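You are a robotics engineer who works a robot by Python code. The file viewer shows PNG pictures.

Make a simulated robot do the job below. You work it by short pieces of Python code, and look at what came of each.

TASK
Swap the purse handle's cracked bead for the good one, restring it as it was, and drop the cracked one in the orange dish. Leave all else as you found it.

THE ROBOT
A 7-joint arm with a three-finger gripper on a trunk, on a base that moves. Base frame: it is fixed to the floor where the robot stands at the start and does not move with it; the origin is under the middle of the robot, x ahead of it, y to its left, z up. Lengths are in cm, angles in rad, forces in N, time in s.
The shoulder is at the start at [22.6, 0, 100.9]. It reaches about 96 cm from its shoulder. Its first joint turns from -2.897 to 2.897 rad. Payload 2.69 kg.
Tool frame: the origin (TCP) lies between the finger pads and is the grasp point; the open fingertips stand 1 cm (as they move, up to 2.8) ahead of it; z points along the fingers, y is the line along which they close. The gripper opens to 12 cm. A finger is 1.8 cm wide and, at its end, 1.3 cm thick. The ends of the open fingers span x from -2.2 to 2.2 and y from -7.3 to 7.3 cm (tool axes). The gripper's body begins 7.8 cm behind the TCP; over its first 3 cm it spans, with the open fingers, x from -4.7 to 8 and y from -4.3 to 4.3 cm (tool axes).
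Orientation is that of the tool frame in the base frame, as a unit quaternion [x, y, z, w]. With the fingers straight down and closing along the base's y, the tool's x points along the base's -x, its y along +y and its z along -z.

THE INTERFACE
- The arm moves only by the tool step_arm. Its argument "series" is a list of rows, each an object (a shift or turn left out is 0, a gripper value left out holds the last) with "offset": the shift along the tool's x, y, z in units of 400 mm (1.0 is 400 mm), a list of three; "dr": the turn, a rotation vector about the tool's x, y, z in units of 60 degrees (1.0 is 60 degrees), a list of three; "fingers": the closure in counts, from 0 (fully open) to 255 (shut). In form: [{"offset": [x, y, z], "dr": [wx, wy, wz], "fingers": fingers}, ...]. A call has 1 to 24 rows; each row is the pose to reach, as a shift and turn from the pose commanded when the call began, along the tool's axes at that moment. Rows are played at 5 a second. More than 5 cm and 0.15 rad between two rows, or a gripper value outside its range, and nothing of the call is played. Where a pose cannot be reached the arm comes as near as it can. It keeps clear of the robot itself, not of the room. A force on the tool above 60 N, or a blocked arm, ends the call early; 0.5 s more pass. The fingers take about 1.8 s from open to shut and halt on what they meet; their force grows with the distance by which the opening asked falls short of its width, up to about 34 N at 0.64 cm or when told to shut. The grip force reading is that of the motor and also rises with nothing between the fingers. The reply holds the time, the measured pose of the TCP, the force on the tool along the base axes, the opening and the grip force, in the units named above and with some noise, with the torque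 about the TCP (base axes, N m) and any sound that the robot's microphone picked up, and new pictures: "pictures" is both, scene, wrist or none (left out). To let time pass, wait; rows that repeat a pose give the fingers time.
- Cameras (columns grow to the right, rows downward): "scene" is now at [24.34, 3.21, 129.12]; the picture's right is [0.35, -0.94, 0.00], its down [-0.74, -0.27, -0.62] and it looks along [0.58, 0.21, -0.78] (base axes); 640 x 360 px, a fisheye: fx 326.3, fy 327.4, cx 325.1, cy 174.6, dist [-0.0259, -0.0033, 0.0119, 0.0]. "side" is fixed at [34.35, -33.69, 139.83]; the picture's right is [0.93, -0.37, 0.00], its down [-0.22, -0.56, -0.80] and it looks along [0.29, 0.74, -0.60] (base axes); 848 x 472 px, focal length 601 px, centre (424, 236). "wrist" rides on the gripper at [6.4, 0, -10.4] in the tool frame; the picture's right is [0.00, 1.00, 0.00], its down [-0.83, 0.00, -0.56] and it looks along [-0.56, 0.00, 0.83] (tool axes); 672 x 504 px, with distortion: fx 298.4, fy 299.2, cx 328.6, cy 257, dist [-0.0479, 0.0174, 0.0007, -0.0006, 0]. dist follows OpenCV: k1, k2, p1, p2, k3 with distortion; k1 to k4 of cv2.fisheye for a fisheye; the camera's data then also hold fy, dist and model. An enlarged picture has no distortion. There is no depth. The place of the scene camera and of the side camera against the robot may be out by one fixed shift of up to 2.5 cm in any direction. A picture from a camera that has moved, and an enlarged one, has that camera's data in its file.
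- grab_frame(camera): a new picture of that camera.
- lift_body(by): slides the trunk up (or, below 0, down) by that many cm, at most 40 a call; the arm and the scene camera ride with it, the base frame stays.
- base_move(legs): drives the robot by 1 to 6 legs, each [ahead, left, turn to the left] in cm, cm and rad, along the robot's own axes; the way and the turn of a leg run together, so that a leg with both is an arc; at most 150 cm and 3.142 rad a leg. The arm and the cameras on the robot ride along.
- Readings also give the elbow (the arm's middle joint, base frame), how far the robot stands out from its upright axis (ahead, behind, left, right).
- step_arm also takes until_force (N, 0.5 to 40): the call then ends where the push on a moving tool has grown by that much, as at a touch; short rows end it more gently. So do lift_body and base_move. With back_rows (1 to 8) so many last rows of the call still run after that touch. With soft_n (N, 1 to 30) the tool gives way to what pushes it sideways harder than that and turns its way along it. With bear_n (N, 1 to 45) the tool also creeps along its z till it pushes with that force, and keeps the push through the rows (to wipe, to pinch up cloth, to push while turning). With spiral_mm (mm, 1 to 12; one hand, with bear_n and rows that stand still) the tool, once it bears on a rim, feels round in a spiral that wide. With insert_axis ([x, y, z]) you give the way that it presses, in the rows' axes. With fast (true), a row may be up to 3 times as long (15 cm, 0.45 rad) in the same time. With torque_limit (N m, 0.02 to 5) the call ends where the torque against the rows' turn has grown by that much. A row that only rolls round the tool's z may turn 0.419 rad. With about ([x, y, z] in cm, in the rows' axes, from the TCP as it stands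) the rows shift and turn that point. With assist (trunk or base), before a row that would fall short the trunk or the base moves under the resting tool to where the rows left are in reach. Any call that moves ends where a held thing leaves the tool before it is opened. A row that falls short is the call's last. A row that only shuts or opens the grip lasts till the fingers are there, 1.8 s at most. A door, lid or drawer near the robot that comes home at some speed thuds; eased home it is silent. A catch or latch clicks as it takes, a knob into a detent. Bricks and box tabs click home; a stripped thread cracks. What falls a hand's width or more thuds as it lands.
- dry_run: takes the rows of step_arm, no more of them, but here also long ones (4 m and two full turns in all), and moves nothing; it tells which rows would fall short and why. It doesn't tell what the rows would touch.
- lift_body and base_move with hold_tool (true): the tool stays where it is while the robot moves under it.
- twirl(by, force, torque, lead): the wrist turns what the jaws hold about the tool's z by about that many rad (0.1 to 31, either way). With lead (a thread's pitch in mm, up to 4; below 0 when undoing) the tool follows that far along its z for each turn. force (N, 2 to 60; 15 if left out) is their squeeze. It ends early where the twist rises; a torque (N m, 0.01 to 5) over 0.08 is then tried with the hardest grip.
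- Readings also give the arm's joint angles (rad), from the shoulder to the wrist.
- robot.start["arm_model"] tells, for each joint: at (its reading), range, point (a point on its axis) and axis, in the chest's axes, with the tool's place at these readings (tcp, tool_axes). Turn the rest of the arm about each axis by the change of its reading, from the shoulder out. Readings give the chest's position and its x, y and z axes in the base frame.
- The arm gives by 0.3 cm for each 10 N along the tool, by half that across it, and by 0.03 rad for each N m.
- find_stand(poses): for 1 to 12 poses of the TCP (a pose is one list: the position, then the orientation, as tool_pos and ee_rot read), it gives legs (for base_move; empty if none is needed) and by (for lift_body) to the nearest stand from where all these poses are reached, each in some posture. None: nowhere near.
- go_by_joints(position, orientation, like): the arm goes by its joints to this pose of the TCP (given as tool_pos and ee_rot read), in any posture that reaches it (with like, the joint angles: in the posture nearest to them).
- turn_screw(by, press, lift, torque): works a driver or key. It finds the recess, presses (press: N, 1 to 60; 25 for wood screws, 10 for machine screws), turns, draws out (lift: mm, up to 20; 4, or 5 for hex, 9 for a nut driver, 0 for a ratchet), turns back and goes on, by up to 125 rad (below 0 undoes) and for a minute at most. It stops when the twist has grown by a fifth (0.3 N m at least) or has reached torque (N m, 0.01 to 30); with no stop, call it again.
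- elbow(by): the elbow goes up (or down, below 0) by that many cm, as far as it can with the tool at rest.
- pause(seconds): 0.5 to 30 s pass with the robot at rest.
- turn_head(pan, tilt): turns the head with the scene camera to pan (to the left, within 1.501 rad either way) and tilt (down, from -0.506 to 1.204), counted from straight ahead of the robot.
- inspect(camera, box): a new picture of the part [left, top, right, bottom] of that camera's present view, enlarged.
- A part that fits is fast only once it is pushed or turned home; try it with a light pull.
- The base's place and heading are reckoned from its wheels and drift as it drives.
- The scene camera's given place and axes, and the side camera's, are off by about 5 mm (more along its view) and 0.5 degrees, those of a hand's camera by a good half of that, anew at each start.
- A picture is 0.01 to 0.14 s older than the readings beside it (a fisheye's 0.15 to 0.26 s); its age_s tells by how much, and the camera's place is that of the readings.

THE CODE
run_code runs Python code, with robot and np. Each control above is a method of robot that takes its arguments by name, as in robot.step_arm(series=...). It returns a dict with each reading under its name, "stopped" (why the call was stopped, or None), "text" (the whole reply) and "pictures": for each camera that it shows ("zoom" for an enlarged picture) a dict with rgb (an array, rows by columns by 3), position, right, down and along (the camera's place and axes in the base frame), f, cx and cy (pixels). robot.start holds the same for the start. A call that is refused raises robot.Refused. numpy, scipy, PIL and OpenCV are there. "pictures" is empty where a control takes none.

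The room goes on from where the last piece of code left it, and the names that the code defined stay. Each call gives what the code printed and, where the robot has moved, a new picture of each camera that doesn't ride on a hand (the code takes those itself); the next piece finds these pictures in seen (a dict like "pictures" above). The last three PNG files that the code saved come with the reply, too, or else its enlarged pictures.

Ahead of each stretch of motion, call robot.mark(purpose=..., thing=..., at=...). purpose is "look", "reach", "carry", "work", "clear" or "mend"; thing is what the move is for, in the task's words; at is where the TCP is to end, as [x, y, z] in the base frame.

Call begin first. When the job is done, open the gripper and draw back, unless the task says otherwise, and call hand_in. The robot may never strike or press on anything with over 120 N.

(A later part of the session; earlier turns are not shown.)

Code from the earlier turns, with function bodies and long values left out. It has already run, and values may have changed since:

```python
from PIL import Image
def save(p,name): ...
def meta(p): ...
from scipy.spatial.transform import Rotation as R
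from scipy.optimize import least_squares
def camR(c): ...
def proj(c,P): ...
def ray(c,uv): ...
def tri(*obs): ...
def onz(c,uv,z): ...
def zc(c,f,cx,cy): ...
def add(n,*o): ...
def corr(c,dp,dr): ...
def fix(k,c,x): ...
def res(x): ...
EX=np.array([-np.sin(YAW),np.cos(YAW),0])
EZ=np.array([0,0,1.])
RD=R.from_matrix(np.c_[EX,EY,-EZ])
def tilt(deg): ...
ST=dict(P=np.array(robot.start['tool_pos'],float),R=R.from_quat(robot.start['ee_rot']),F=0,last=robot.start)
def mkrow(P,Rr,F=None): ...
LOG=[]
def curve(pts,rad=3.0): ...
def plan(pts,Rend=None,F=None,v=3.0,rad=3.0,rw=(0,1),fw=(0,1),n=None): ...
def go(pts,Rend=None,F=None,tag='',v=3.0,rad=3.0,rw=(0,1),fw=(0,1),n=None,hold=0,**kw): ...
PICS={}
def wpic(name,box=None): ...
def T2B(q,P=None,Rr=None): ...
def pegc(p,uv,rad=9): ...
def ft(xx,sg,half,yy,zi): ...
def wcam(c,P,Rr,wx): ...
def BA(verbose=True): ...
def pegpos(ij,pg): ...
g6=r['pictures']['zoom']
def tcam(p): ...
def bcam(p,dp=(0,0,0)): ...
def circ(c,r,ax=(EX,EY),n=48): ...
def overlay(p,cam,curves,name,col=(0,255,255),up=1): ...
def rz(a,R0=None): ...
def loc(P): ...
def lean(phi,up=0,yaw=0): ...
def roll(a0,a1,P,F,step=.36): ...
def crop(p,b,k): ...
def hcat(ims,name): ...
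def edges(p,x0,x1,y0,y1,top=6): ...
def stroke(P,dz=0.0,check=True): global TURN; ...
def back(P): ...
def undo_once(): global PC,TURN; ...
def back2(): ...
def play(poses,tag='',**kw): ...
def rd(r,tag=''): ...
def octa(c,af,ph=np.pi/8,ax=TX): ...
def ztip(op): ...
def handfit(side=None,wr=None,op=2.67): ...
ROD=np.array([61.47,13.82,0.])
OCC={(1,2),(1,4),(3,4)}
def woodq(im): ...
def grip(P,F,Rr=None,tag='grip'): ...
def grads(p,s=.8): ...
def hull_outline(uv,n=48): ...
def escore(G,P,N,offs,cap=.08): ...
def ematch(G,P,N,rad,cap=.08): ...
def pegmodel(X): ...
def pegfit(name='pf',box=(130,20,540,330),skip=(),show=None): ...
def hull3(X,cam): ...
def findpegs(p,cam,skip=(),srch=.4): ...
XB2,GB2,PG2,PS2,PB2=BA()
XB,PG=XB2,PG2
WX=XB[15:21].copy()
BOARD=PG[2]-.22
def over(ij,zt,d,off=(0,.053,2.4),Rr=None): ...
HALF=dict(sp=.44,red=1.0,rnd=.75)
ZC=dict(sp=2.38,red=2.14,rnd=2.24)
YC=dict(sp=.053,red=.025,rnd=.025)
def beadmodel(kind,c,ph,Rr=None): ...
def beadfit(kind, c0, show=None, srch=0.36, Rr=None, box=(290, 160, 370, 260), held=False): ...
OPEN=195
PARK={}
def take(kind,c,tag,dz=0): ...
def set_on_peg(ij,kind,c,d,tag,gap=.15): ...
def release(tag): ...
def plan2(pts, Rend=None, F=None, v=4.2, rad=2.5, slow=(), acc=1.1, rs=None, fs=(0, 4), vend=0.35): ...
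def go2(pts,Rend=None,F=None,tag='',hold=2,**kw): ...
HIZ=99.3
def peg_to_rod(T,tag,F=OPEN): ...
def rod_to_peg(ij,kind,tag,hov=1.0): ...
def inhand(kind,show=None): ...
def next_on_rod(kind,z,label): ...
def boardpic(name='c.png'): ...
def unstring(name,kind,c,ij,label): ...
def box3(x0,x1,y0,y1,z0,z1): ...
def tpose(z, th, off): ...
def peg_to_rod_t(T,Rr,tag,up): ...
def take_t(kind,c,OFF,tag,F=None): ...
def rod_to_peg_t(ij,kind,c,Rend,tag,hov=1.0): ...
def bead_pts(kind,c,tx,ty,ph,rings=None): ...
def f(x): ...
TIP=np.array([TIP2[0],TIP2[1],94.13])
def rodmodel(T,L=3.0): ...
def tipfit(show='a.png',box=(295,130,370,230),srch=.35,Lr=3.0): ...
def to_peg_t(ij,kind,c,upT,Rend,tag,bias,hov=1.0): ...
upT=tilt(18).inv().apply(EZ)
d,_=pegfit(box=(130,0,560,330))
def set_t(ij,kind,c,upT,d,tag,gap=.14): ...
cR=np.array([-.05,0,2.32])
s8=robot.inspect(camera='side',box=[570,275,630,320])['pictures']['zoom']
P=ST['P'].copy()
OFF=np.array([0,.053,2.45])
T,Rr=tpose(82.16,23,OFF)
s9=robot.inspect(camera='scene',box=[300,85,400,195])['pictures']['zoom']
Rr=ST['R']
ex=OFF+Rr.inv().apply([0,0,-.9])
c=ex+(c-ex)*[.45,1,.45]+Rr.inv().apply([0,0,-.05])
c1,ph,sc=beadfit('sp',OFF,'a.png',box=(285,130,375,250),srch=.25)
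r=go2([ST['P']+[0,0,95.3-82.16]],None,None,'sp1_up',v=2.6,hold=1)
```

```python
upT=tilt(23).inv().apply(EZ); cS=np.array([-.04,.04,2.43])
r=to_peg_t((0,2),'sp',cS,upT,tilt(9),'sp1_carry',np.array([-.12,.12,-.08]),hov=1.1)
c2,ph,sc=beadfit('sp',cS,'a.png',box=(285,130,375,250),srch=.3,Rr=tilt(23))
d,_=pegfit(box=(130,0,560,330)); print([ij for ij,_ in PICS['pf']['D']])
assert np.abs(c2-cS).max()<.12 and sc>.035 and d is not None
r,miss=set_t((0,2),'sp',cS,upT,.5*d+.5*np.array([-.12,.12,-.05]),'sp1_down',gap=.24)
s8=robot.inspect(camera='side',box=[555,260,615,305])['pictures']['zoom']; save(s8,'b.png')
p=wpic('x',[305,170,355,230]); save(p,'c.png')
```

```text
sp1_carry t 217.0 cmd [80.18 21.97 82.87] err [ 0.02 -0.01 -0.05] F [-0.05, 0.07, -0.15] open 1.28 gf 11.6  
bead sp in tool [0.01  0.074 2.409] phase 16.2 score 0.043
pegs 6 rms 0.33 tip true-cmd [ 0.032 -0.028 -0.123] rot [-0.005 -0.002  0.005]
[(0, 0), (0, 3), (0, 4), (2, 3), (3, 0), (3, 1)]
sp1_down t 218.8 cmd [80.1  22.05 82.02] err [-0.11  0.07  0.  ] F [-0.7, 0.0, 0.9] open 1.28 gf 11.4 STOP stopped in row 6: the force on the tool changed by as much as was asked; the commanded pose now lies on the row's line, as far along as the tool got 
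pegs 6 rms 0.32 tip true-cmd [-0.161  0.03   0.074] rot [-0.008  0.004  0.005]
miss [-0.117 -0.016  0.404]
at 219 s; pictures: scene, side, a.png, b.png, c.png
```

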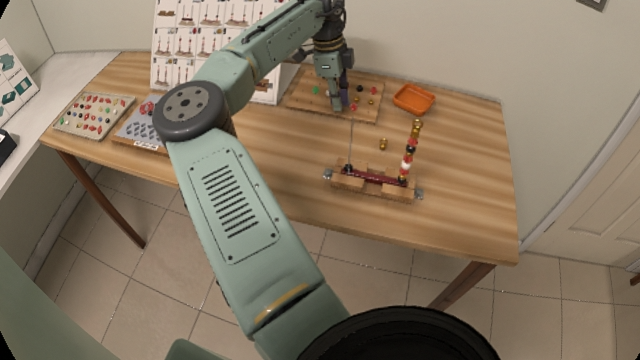

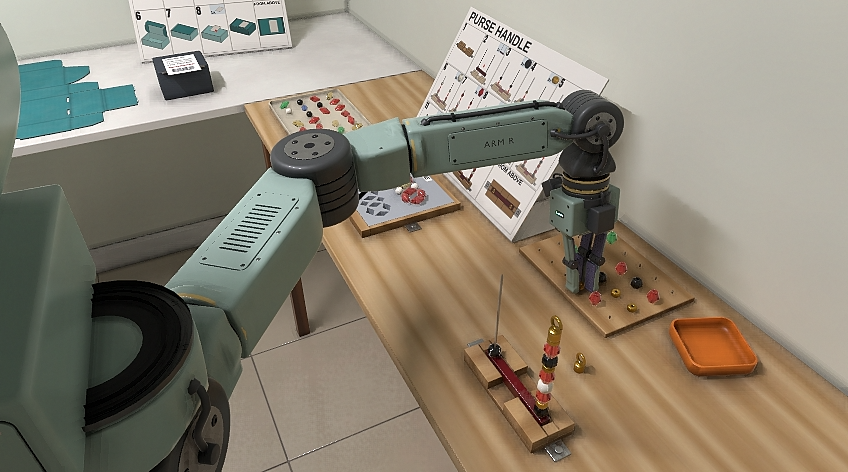

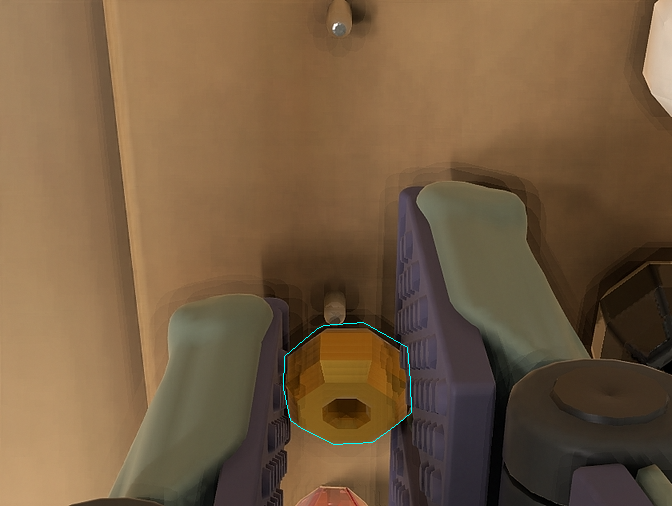

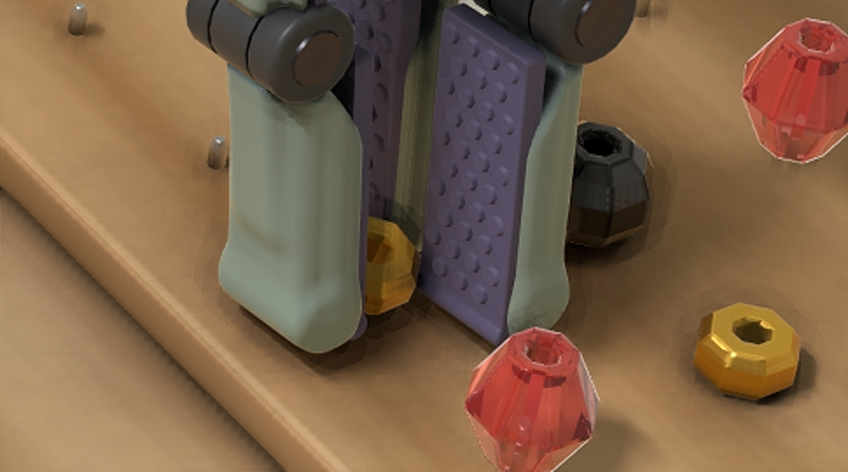

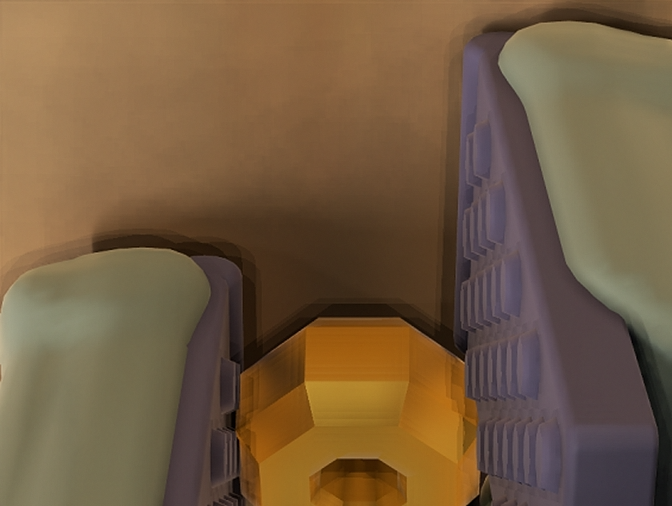

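```python
pf=PICS['pf']; c8=fix('S',s8,XB); X=np.array([pegpos(ij,PG) for ij,_ in pf['D']]); U=np.array([uv for _,uv in pf['D']])
print([(ij,uv-proj(c8,pegpos(ij,PG))[0]) for ij,uv in findpegs(s8,c8,srch=.15)])
def f(x):
    Rt=R.from_rotvec(x[3:])*ST['R']; P=ST['P']+x[:3]
    return np.r_[(proj(wcam(pf,P,Rt,WX),X)-U).ravel()/.5,(proj(c8,P+Rt.apply([[-2.15,.64,2.63],[-.45,.64,2.63]]))-[[503,341],[423,286]]).ravel()/2.5,x[:3]/.3,x[3:]/.005]
s=least_squares(f,np.zeros(6)); x=s.x; Rt=R.from_rotvec(x[3:])*ST['R']; P=ST['P']+x[:3]; print(x,np.round(s.fun,1))
print('hole mouth - peg base',P+Rt.apply(cS-.44*upT)-pegpos((0,2),PG)+[0,0,.22],'low corner above board',(P+Rt.apply([2.2,.64,2.66]))[2]-BOARD)
```

```text
[]
[-0.158  0.043  0.049 -0.007  0.002  0.006] [ 0.1  0.9  0.1  1.6  0.5 -0.8 -0.4 -1.1 -0.  -0.3  0.4  0.7  0.5 -0.7  0.9 -1.1 -0.5  0.1  0.2 -1.4  0.4  1.1]
hole mouth - peg base [-0.118 -0.023  0.381] low corner above board 0.21416711702826774
at 219 s; pictures: none, as the robot has not moved
```

```python
P=ST['P']+[.10,0,0]; Rr=ST['R']
r=play([(P,Rr,None),(P+[0,0,-.12],Rr,None),(P+[0,0,-.12],Rr,None),(P+[0,0,-.12],Rr,None)],'sp1_down2')
d3,_=pegfit(box=(130,0,560,330),skip=[(0,2)]); bot=cS-.44*upT; miss=ST['P']+d3-over((0,2),BOARD-Rr.apply(bot)[2],0,bot,Rr); print('miss',miss)
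assert np.hypot(*miss[:2])<.15 and miss[2]<.4
robot.mark(purpose='clear',thing='the lowest gold spacer',at=list(ST['P']+[0,0,5]))
P=ST['P'].copy(); r=play([(P+[0,0,.03],Rr,222),(P+[0,0,.15],Rr,OPEN+8)],'rel')
p=wpic('x',[290,160,370,260]); save(p,'a.png')
s8=robot.inspect(camera='side',box=[555,260,615,305])['pictures']['zoom']; save(s8,'b.png')
sd=robot.inspect(camera='side',box=[655,300,775,390])['pictures']['zoom']
cd=robot.inspect(camera='scene',box=[385,75,445,125])['pictures']['zoom']
hcat([Image.fromarray(sd['rgb']),Image.fromarray(cd['rgb'])],'c.png')
```

```text
sp1_down2 t 219.6 cmd [80.2  22.05 81.9 ] err [-0.11 -0.02  0.12] F [0.0, 0.34, 2.32] open 1.28 gf 11.6  
pegs 6 rms 0.42 tip true-cmd [-0.165  0.036  0.128] rot [-0.004 -0.003  0.004]
miss [-0.021 -0.01   0.338]
rel t 220.3 cmd [80.2  22.05 82.05] err [-0.22  0.08  0.06] F [-0.9, 0.3, 1.9] open 2.48 gf 0.1
at 220 s; pictures: scene, side, a.png, b.png, c.png
```

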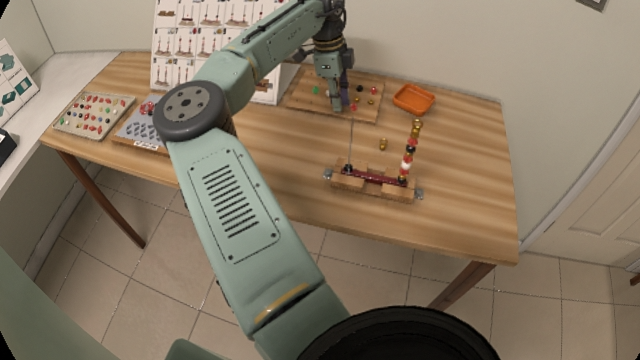

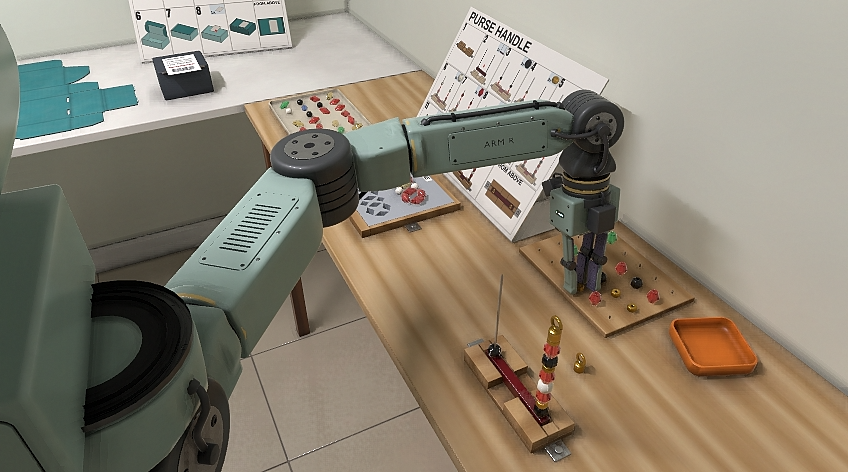

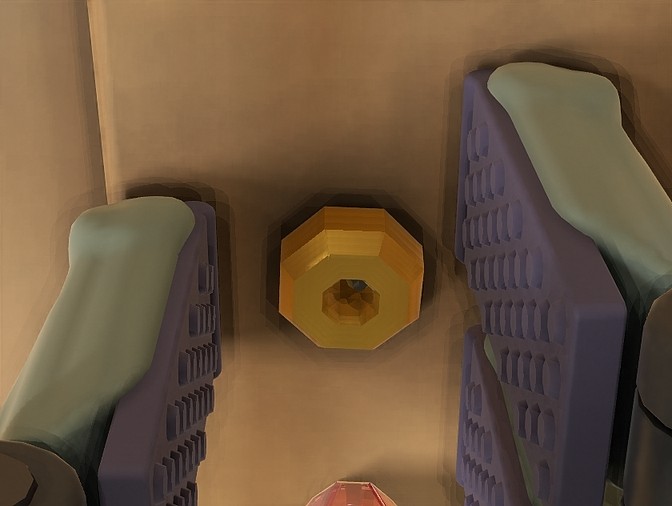

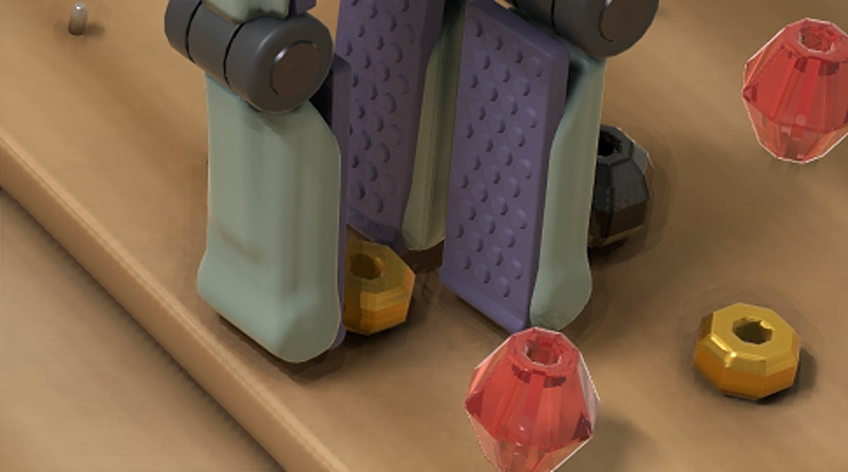

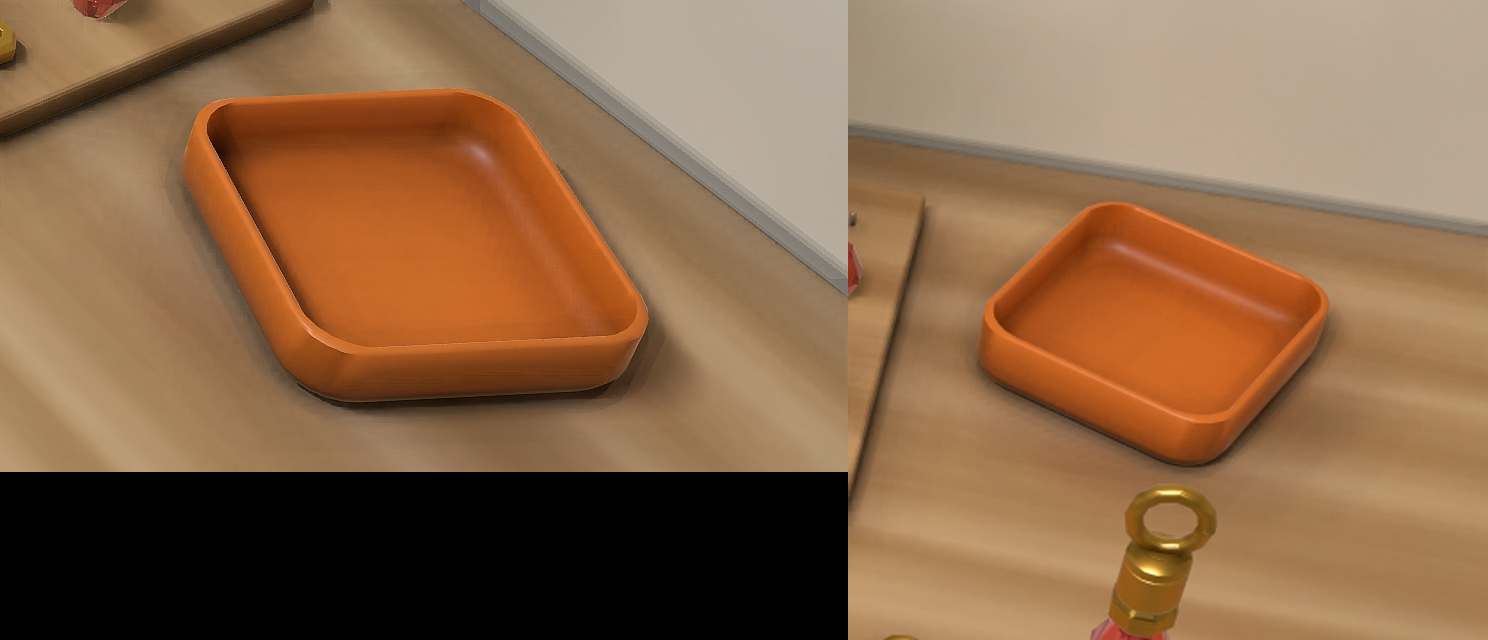

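```python
PARK['sp1']=(0,2); OCC.add((0,2))
SD=fix('S',sd,XB); CD=fix('C',cd,XB); cs=[]
for a,b in(((205,105),(140,310)),((490,95),(267,204)),((645,325),(477,295)),((335,350),(357,422))):
    P,e=tri((SD,a),(CD,b)); cs.append(P); print(P,e)
DISH=np.mean(cs,0); print(DISH)
RC=rz(np.pi/2)*R.from_rotvec([0,np.radians(16.5),0]); print('rod in tool',RC.inv().apply(EZ),'tool z',RC.apply([0,0,1]))
OFF=np.array([0,.025,2.62]); TC=np.array([61.50,13.70,80.95])-RC.apply(OFF); print(TC)
P=ST['P'].copy(); top=np.array([TC[0],TC[1],HIZ+.3])
pl,k=plan2([P+[0,0,5],[ROD[0]+7,ROD[1]+2,HIZ+.3],top,TC+[0,0,1.2]],RC,OPEN,rad=2.0,slow=[(top+[0,0,-1.5],1.1)],rs=(3,31)); print(len(pl),k)
print(robot.dry_run(series=[mkrow(*p) for p in pl[::2]+pl[-1:]]+[mkrow(TC,RC),mkrow(top,RC),mkrow([DISH[0],DISH[1],82.5],rz(.5))])['text'])
# camera box against the rod's tip, from the earlier scene and side pictures
print('tip in tool',RC.inv().apply(TIP-TC))
c5=fix('C',g6,XB); P2,R2=PS2['2']
for uv in((86,108),(146,62),(97,-10),(36,35)):
    o,dd=ray(c5,uv); o=R2.inv().apply(o-P2); dd=R2.inv().apply(dd); print(uv,[np.round(o+dd*(y-o[1])/dd[1],2) for y in(-1.6,1.6)])
```

```text
[87.702 10.254 80.249] [0.052, 0.052]
[94.694  7.509 80.424] [0.066, 0.066]
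[92.818  0.148 79.967] [0.037, 0.037]
[85.677  2.738 79.44 ] [0.055, 0.055]
[90.223  5.162 80.02 ]
rod in tool [ 0.284  0.    -0.959] tool z [ 0.283  0.025 -0.959]
[60.757 13.66  83.462]
22 15
every row is in reach
tip in tool [  3.782  -0.073 -10.006]
(86, 108) [array([  6.96,  -1.6 , -10.32]), array([ 8.04,  1.6 , -8.72])]
(146, 62) [array([  5.17,  -1.6 , -11.81]), array([  6.1 ,   1.6 , -10.33])]
(97, -10) [array([  6.5,  -1.6, -13.5]), array([  7.55,   1.6 , -12.17])]
(36, 35) [array([  8.32,  -1.6 , -12.15]), array([  9.52,   1.6 , -10.7 ])]
at 220 s; pictures: scene, side
```

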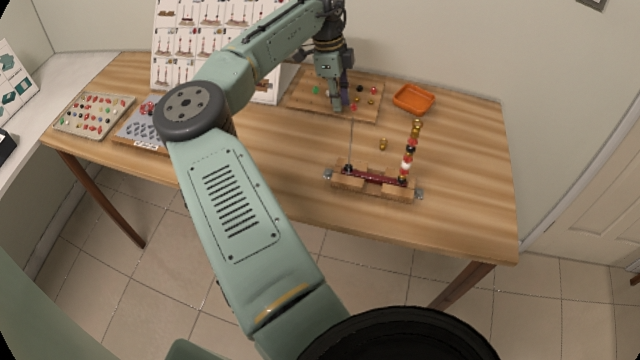

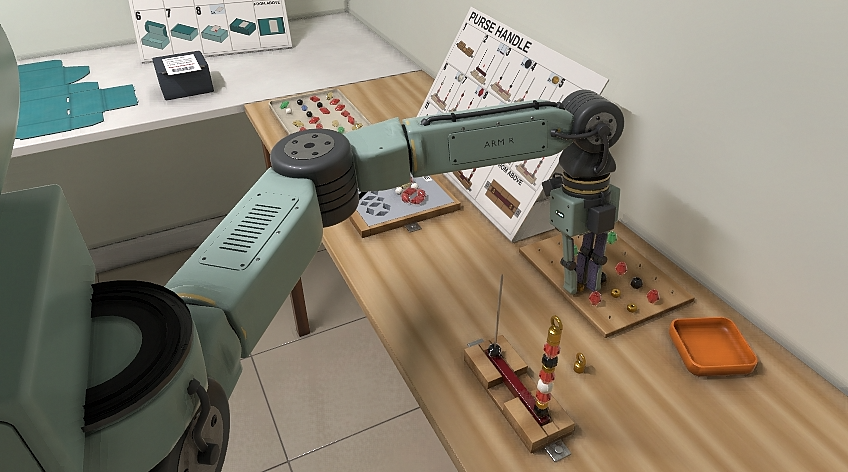

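```python
robot.mark(purpose='reach',thing='the cracked bead',at=list(TC))
r=go2([P+[0,0,5],[ROD[0]+7,ROD[1]+2,HIZ+.3],top,TC+[0,0,3.0]],RC,OPEN,'crk_at',rad=2.0,slow=[(top+[0,0,-1.5],1.1)],rs=(3,31))
ex=OFF+RC.inv().apply([0,0,-3.0]); c,ph,sc=beadfit('rnd',ex,'b.png',box=(290,150,370,260),srch=.4); print('expected',ex)
s9=robot.inspect(camera='side',box=[430,200,560,380])['pictures']['zoom']; overlay(s9,fix('S',s9,XB),[[TIP]]+box3(-2.5,2.5,-4.3,4.3,-8.15,-13.5),'a.png')
p=wpic('x',[250,150,410,440]); overlay(p,wcam(p,ST['P'],ST['R'],WX),[[TIP]],'c.png')
```

```text
crk_at t 224.9 cmd [60.76 13.66 86.46] err [-0.21 -0.16  0.06] F [0.52, -0.64, -0.19] open 2.77 gf 0.0  
bead rnd in tool [-0.596 -0.25   5.572] phase 22.5 score 0.045
expected [-0.852  0.025  5.496]
at 225 s; pictures: scene, side, b.png, a.png, c.png
```

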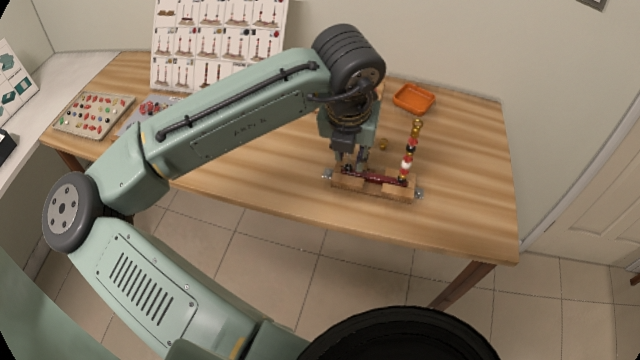

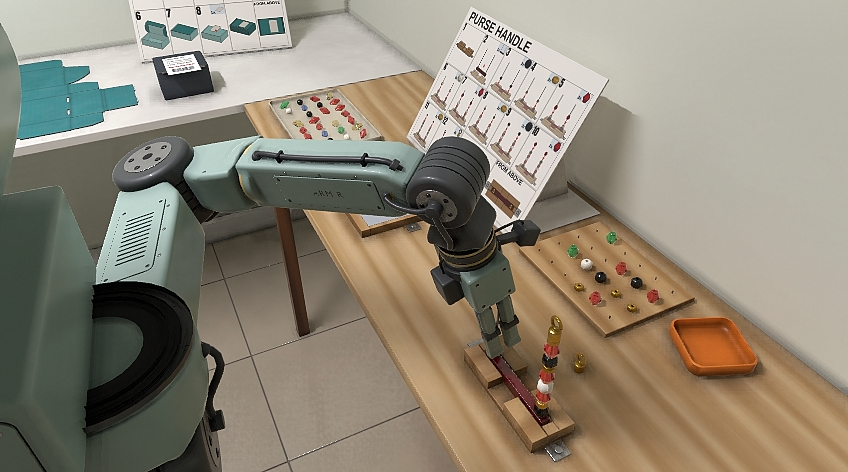

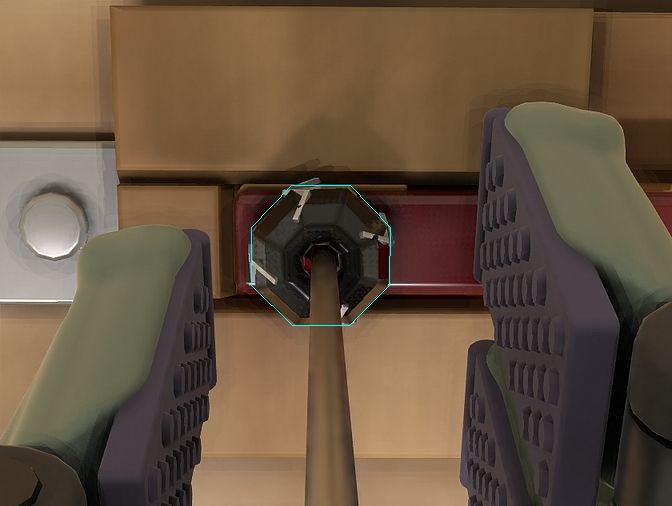

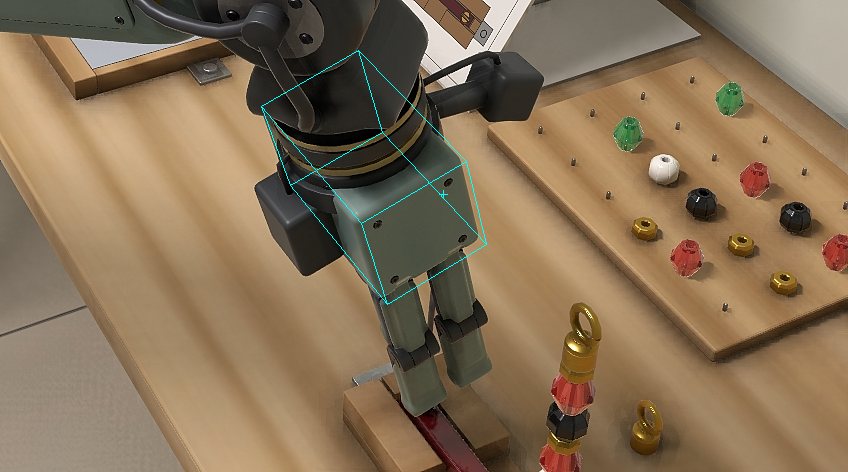

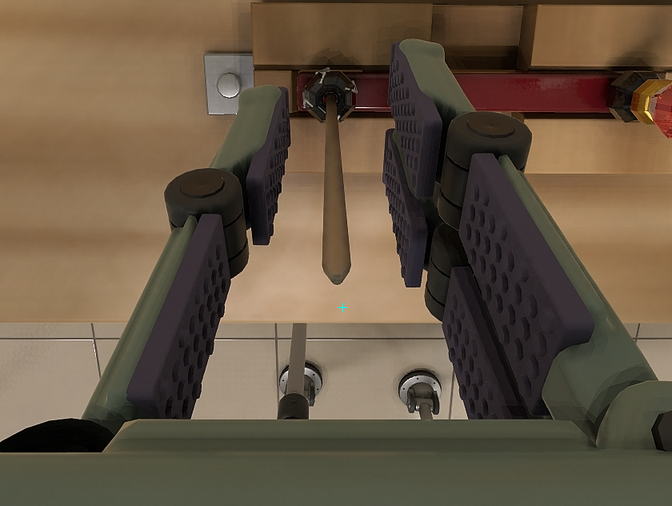

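```python
P0=ST['P'].copy(); P=P0+RC.apply(c-OFF)+[-.03,-.03,0]; print(P)
rows=[(np.array([P[0],P[1],P[2]+z]),RC,OPEN+4) for z in(2.4,1.5,.8,.4,.2,.1,.05,.05)]
r=play(rows,'crk_down',until_force=3)
c,ph,sc=beadfit('rnd',OFF,'b.png',box=(290,150,370,260),srch=.4)
s9=robot.inspect(camera='side',box=[460,320,530,380])['pictures']['zoom']; c9=fix('S',s9,XB); overlay(s9,c9,[[ST['P']+RC.apply([x,2.6,2.78])] for x in(-2.2,-.4,.4,2.2)],'a.png')
```

```text
[60.969 13.927 83.462]
crk_down t 227.0 cmd [60.97 13.93 83.51] err [-0.17  0.18  0.02] F [0.0, 0.2, -0.3] open 2.59 gf 0.0  
bead rnd in tool [-0.07   0.32   2.599] phase 23.8 score 0.042
at 227 s; pictures: scene, side, b.png, a.png
```

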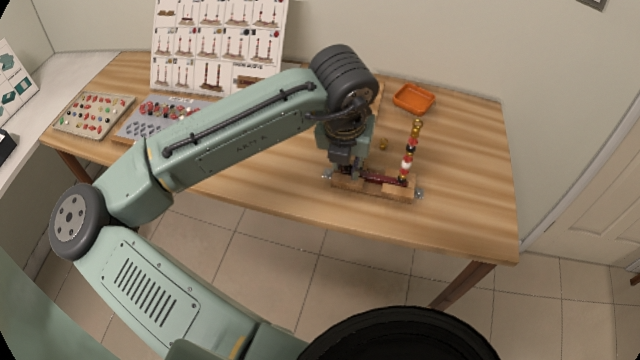

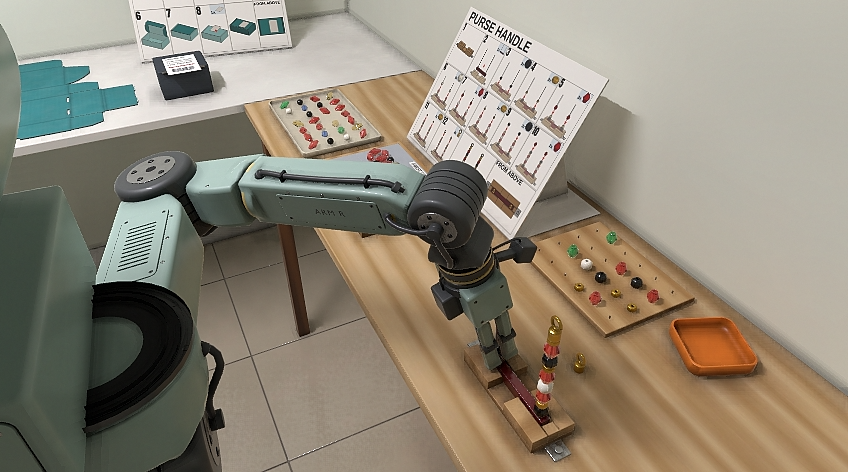

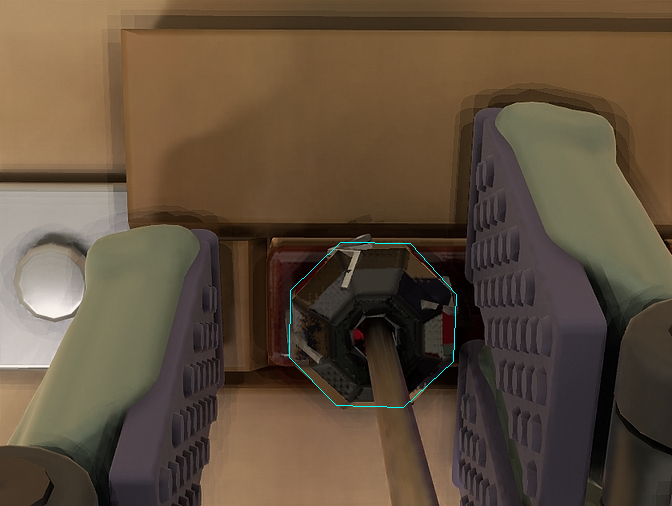

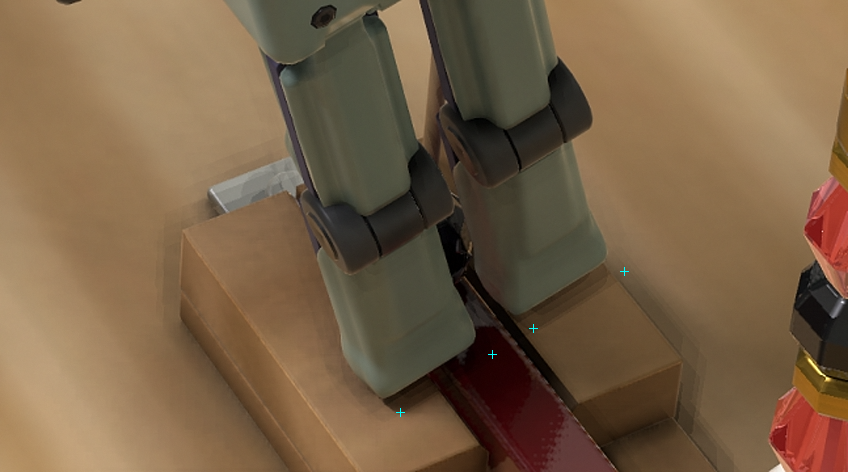

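```python
P=ST['P']+RC.apply([-.05,.25,0])+[0,0,-.08]
r=play([(P,RC,OPEN+4),(P,RC,212),(P,RC,220),(P,RC,226),(P,RC,226),(P,RC,226)],'crk_grip')
c1,ph,sc=beadfit('rnd',OFF,'a.png',box=(290,150,370,260),srch=.3)
assert 1.5<r['opening']<1.95 and r['gripper_force']>5 and abs(r['mean force'][2])<4
robot.mark(purpose='carry',thing="the cracked bead, to the orange dish",at=[DISH[0],DISH[1],82.6])
r=go2([ST['P']+[0,0,95.6-80.95]],None,None,'crk_up',v=2.6,hold=1)
c2,ph,sc=beadfit('rnd',c1,'b.png',box=(290,150,370,260),srch=.3)
```

```text
crk_grip t 228.7 cmd [60.94 13.67 83.42] err [-0.06  0.04 -0.02] F [0.07, 0.08, 0.19] open 1.7 gf 15.9  
bead rnd in tool [-0.07   0.006  2.599] phase 23.8 score 0.045
crk_up t 230.8 cmd [60.94 13.67 98.07] err [-0.11  0.07  0.28] F [0.3, -0.5, -0.5] open 1.7 gf 14.9  
bead rnd in tool [-0.089  0.024  2.594] phase 30.0 score 0.048
at 231 s; pictures: scene, side, a.png, b.png
```

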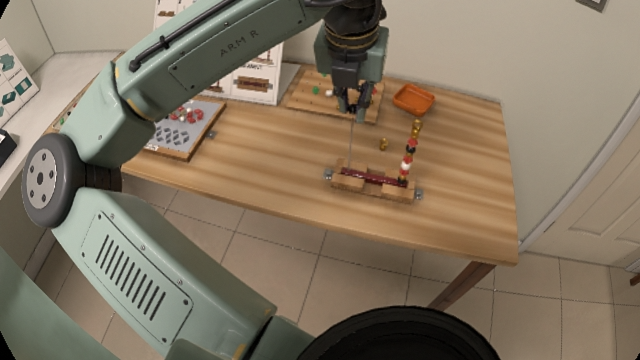

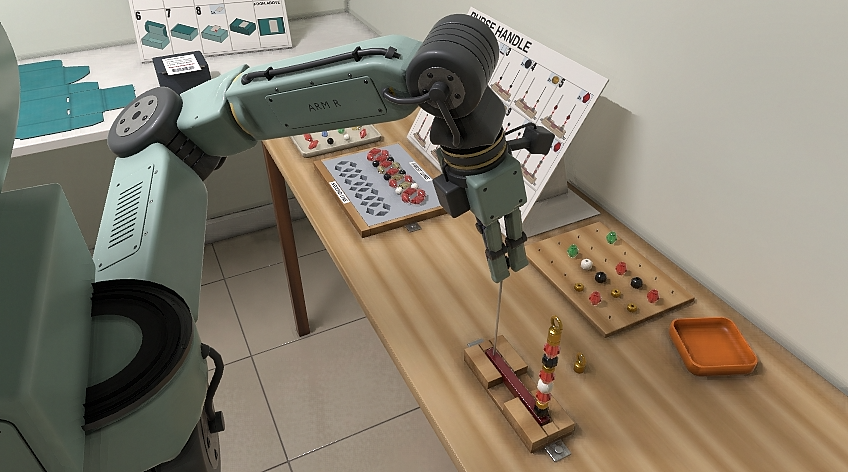

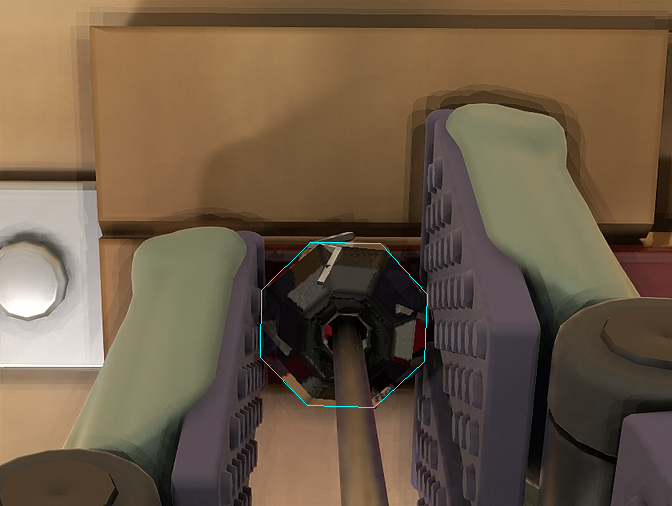

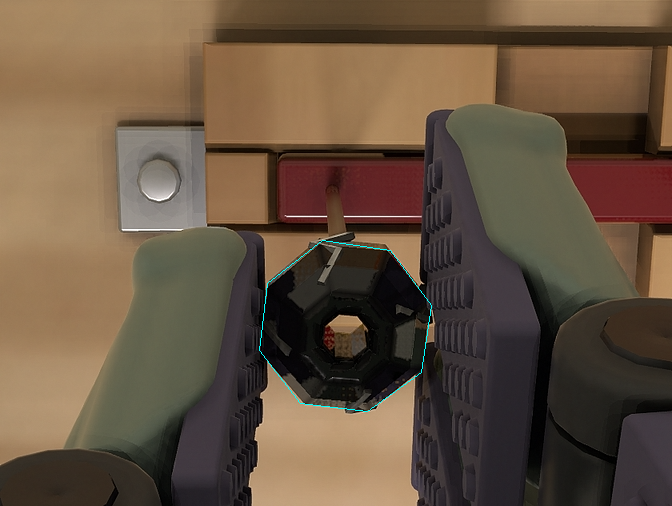

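```python
print('wall foot',onz(SD,(470,0),78),onz(SD,(848,290),78))
RDish=R.from_rotvec(-EX*np.radians(8))*RD
T=np.array([DISH[0]-.15,DISH[1],80.05])-RDish.apply(c2); print(T)
P=ST['P'].copy()
pts=[P+[0,0,.8],P+[6,-.5,.8],[82,7.5,93],T+[0,0,4],T]
pl,k=plan2(pts,RDish,None,rad=2.5,rs=(2,27)); print(len(pl),robot.dry_run(series=[mkrow(*p) for p in pl])['text'])
for p_,R_,_ in pl: print(np.round(p_,1),np.round(p_+R_.apply([8,0,-11.5]),1))
```

```text
wall foot [99.573 12.415 78.   ] [100.6     0.213  78.   ]
[89.682  5.218 82.615]
18 every row is in reach
[61.6 13.6 98.7] [ 66.  14. 112.]
[63.4 13.5 98.9] [ 67.8  14.2 112.1]
[65.5 13.3 98.8] [ 69.9  15.  112. ]
[67.6 12.8 98.5] [ 71.7  15.5 111.6]
[69.5 12.2 97.9] [ 73.3  15.7 110.9]
[71.3 11.5 97.2] [ 74.8  15.9 110. ]
[73.2 10.8 96.4] [ 76.1  16.  109.1]
[75.  10.1 95.7] [ 77.3  16.  108.2]
[76.9  9.4 95. ] [ 78.5  15.9 107.3]
[78.7  8.7 94.3] [ 79.5  15.7 106.4]
[80.6  8.  93.5] [ 80.5  15.4 105.4]
[82.3  7.4 92.6] [ 81.4  15.1 104.3]
[84.   6.9 91.3] [ 82.1  14.7 102.8]
[85.7  6.4 89.9] [ 83.4  14.2 101.3]
[88.1  5.7 87.9] [85.8 13.5 99.3]
[89.5  5.3 85.4] [87.2 13.1 96.8]
[89.7  5.2 83.5] [87.4 13.  94.9]
[89.7  5.2 82.6] [87.4 13.  94. ]
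at 231 s; pictures: scene, side
```

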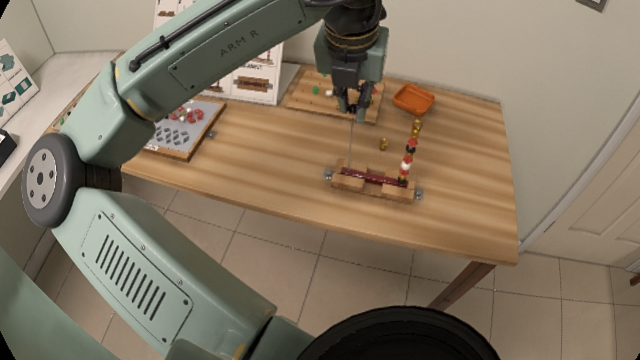

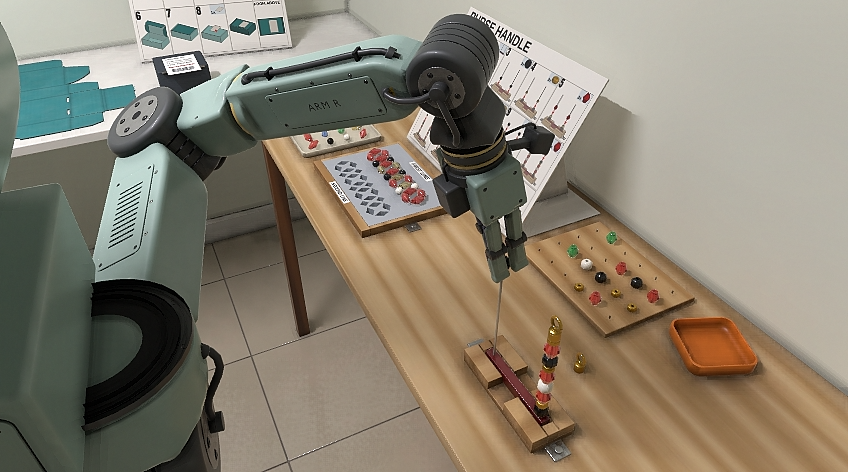

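```python
print([(l[0],l[3]['elbow']) for l in LOG if l[0].endswith('carry') or l[0]=='crk_up'])
r=play(pl[:13],'crk_carry1'); print(r['elbow'])
assert r['stopped'] is None and r['gripper_force']>5 and r['elbow'][2]>105
r=play(pl[13:]+pl[-1:],'crk_carry2'); print(r['elbow'])
p=wpic('x',[200,100,460,330]); save(p,'a.png')
```

```text
[('cap_carry', [42.67, 29.96, 104.39]), ('sp3_carry', [49.16, 24.02, 104.86]), ('red3_carry', [53.1, 19.31, 104.08]), ('blk_carry', [52.45, 20.02, 104.12]), ('sp2_carry', [48.77, 24.42, 104.92]), ('red2_carry', [52.04, 20.59, 104.23]), ('white_carry', [47.52, 25.99, 104.33]), ('red1_carry', [43.82, 29.07, 101.19]), ('sp1_carry', [44.18, 29.06, 103.29]), ('crk_up', [28.2, 34.88, 108.14])]
crk_carry1 t 233.9 cmd [83.99  6.91 91.35] err [-0.1   0.17  0.17] F [-0.4, 0.2, -0.6] open 1.7 gf 15.4  
[49.15, 23.35, 109.33]
crk_carry2 t 235.2 cmd [89.68  5.22 82.62] err [-0.05  0.2   0.17] F [0.6, 0.2, 0.4] open 1.7 gf 15.2  
[52.98, 19.08, 104.52]
at 235 s; pictures: scene, side, a.png
```

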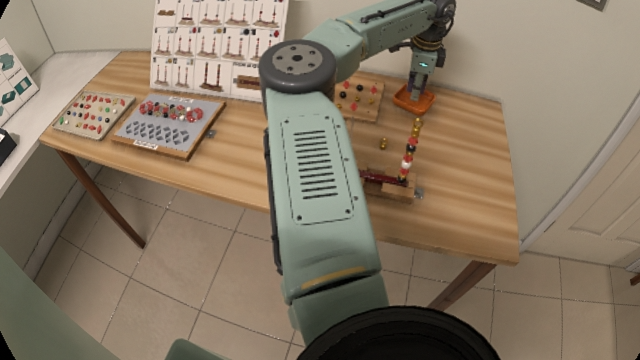

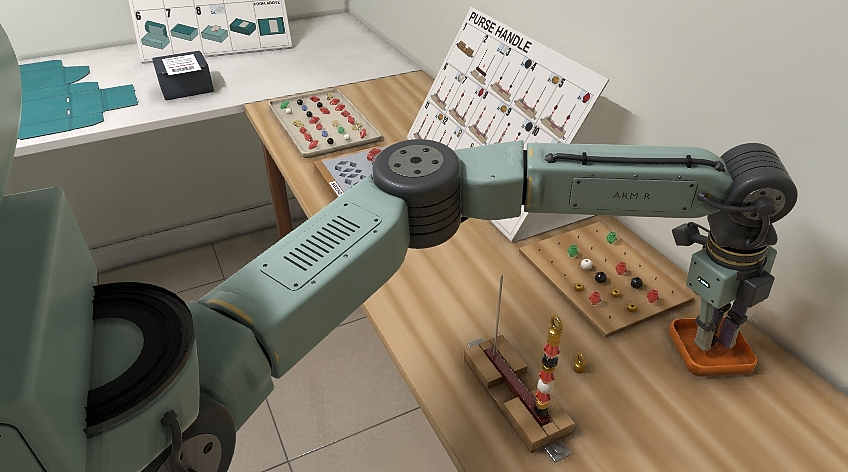

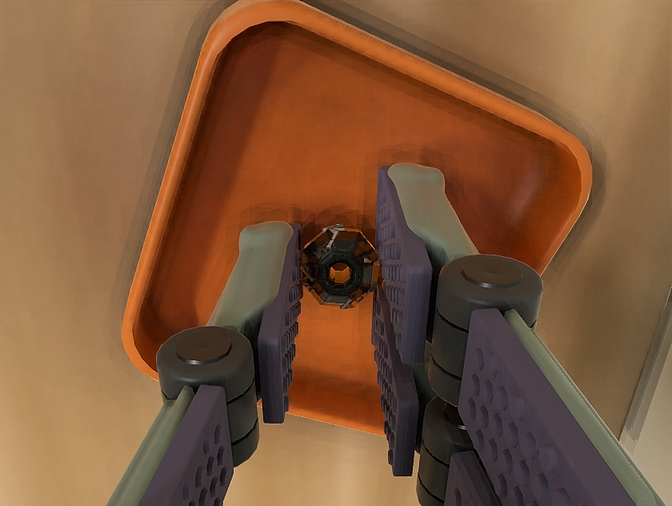

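```python
robot.mark(purpose='clear',thing='the cracked bead, dropped in the orange dish',at=list(ST['P']+[0,0,4]))
P=ST['P']+[0,0,-.35]
r=play([(P,RDish,None),(P,RDish,206),(P,RDish,206)],'crk_drop')
BIAS=np.array([-.13,.08,-.06])
def pegT(ij,kind,up=0): return over(ij,BOARD+.05+HALF[kind]+ZC[kind]+up,BIAS,(0,YC[kind],ZC[kind]))
T=pegT((1,2),'rnd')
robot.mark(purpose='reach',thing='the good black bead',at=list(T))
r=go2([P+[0,0,4.2],T+[0,0,4.6],T+[0,0,2.3]],RD,OPEN+2,'good_over',rad=2.5,rs=(2,16),fs=(4,10))
ex=np.array([0,.025,ZC['rnd']+2.35]); c,ph,sc=beadfit('rnd',ex,'b.png',box=(290,140,370,250),srch=.4); d,_=pegfit()
z=robot.inspect(camera='side',box=[655,300,775,390]); save(z['pictures']['zoom'],'c.png')
```

```text
crk_drop t 236.0 cmd [89.68  5.22 82.27] err [-0.11  0.2   0.14] F [0.19, -0.03, -0.17] open 2.34 gf 0.1  
good_over t 238.3 cmd [84.2  22.04 84.3 ] err [-0.    0.05  0.01] F [0.0, 0.4, -0.26] open 2.64 gf 0.1  
bead rnd in tool [0.223 0.028 4.59 ] phase 21.2 score 0.037
pegs 7 rms 0.24 tip true-cmd [-0.091 -0.066  0.057] rot [-0.002  0.004  0.003]
at 238 s; pictures: scene, side, b.png, c.png
```

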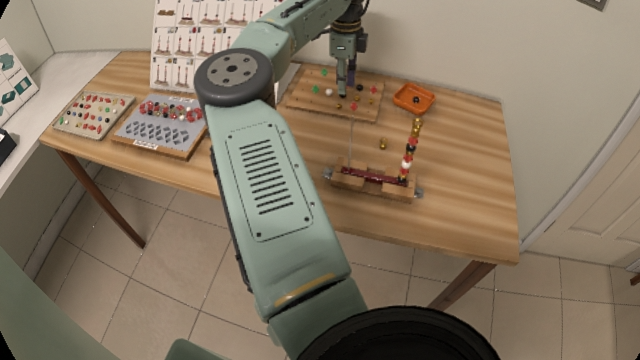

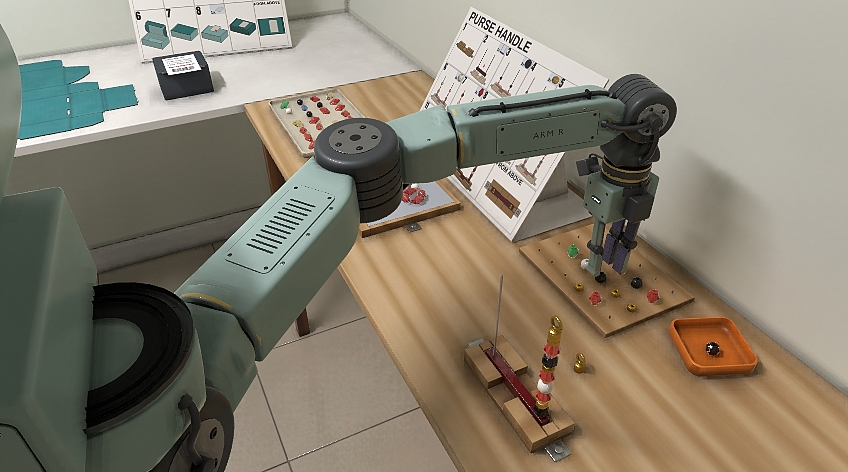

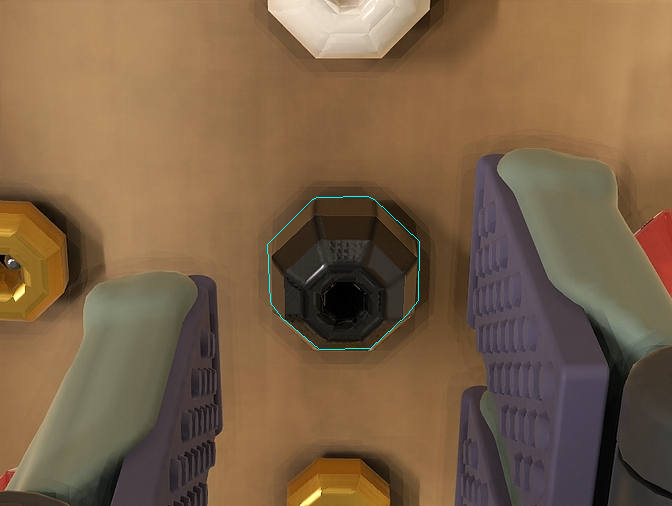

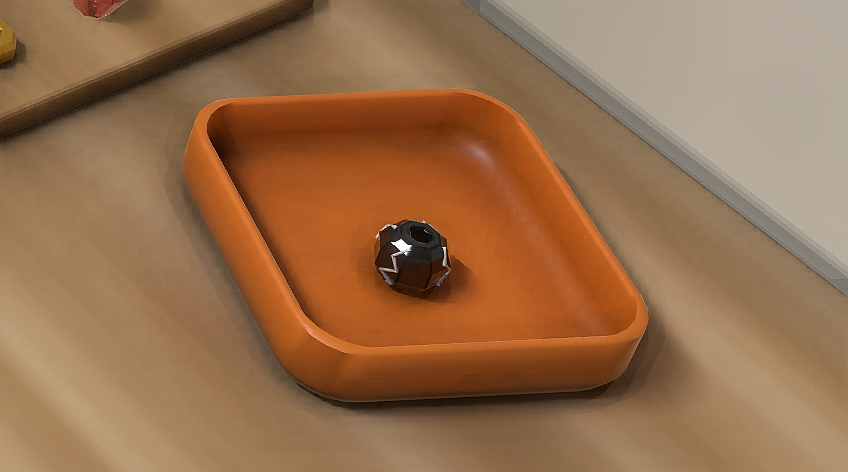

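```python
def pick_peg(name,kind,ij):
    c,ph,sc=beadfit(kind,[0,YC[kind],ZC[kind]+.03],'b.png',srch=.36)
    assert sc>.03
    c=np.array([c[0]*.85,(c[1]-YC[kind])*.85+YC[kind],c[2]])
    r=take(kind,c,name+'_grip'); OCC.discard(ij); return r
TB=np.zeros(3)   # running mean of (tip seen - tip expected)
def to_rod(name,kind):
    P=ST['P'].copy(); T=np.array([TIP[0],TIP[1],TIP[2]+2.8])+TB*[1,1,0]-RD.apply([0,YC[kind],ZC[kind]])
    r=go2([P+[0,0,5],[T[0]+7,T[1]+(P[1]-T[1])*.3,T[2]+.3],T],RD,None,name+'_over',rad=2.5); assert r['gripper_force']>4
    c=inhand(kind); Tm=tipfit(); return c,Tm
P=ST['P']+RD.apply([.13,0,0])
r=play([(P+[0,0,z],RD,None) for z in(-.6,-1.5,-2.15,-2.35,-2.35)],'good_down')
r=pick_peg('good','rnd',(1,2))
robot.mark(purpose='carry',thing='the good black bead, onto the rod',at=[TIP[0],TIP[1],86.8])
c,Tm=to_rod('good','rnd')
s8=robot.inspect(camera='side',box=[470,240,535,300])['pictures']['zoom']; overlay(s8,fix('S',s8,XB),[[TIP]],'c.png')
```

```text
good_down t 239.4 cmd [84.19 22.17 81.95] err [-0.08  0.03 -0.05] F [0.6, 0.0, -0.5] open 2.64 gf 0.1  
bead rnd in tool [0.153 0.143 2.27 ] phase 22.5 score 0.043
good_grip t 240.9 cmd [84.28 22.3  81.95] err [-0.09  0.07  0.14] F [0.17, -0.17, 0.07] open 1.71 gf 15.5  
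good_over t 243.8 cmd [61.51 13.8  99.17] err [-0.14  0.33  0.13] F [-0.32, -0.34, 0.28] open 1.71 gf 15.8  
bead rnd in tool [ 0.027 -0.016  2.24 ] phase 21.2 score 0.044
tip seen at [61.666 13.539 94.13 ] minus expected [ 0.134 -0.262  0.   ] score 0.046 0.02
at 244 s; pictures: scene, side, b.png, a.png, c.png
```

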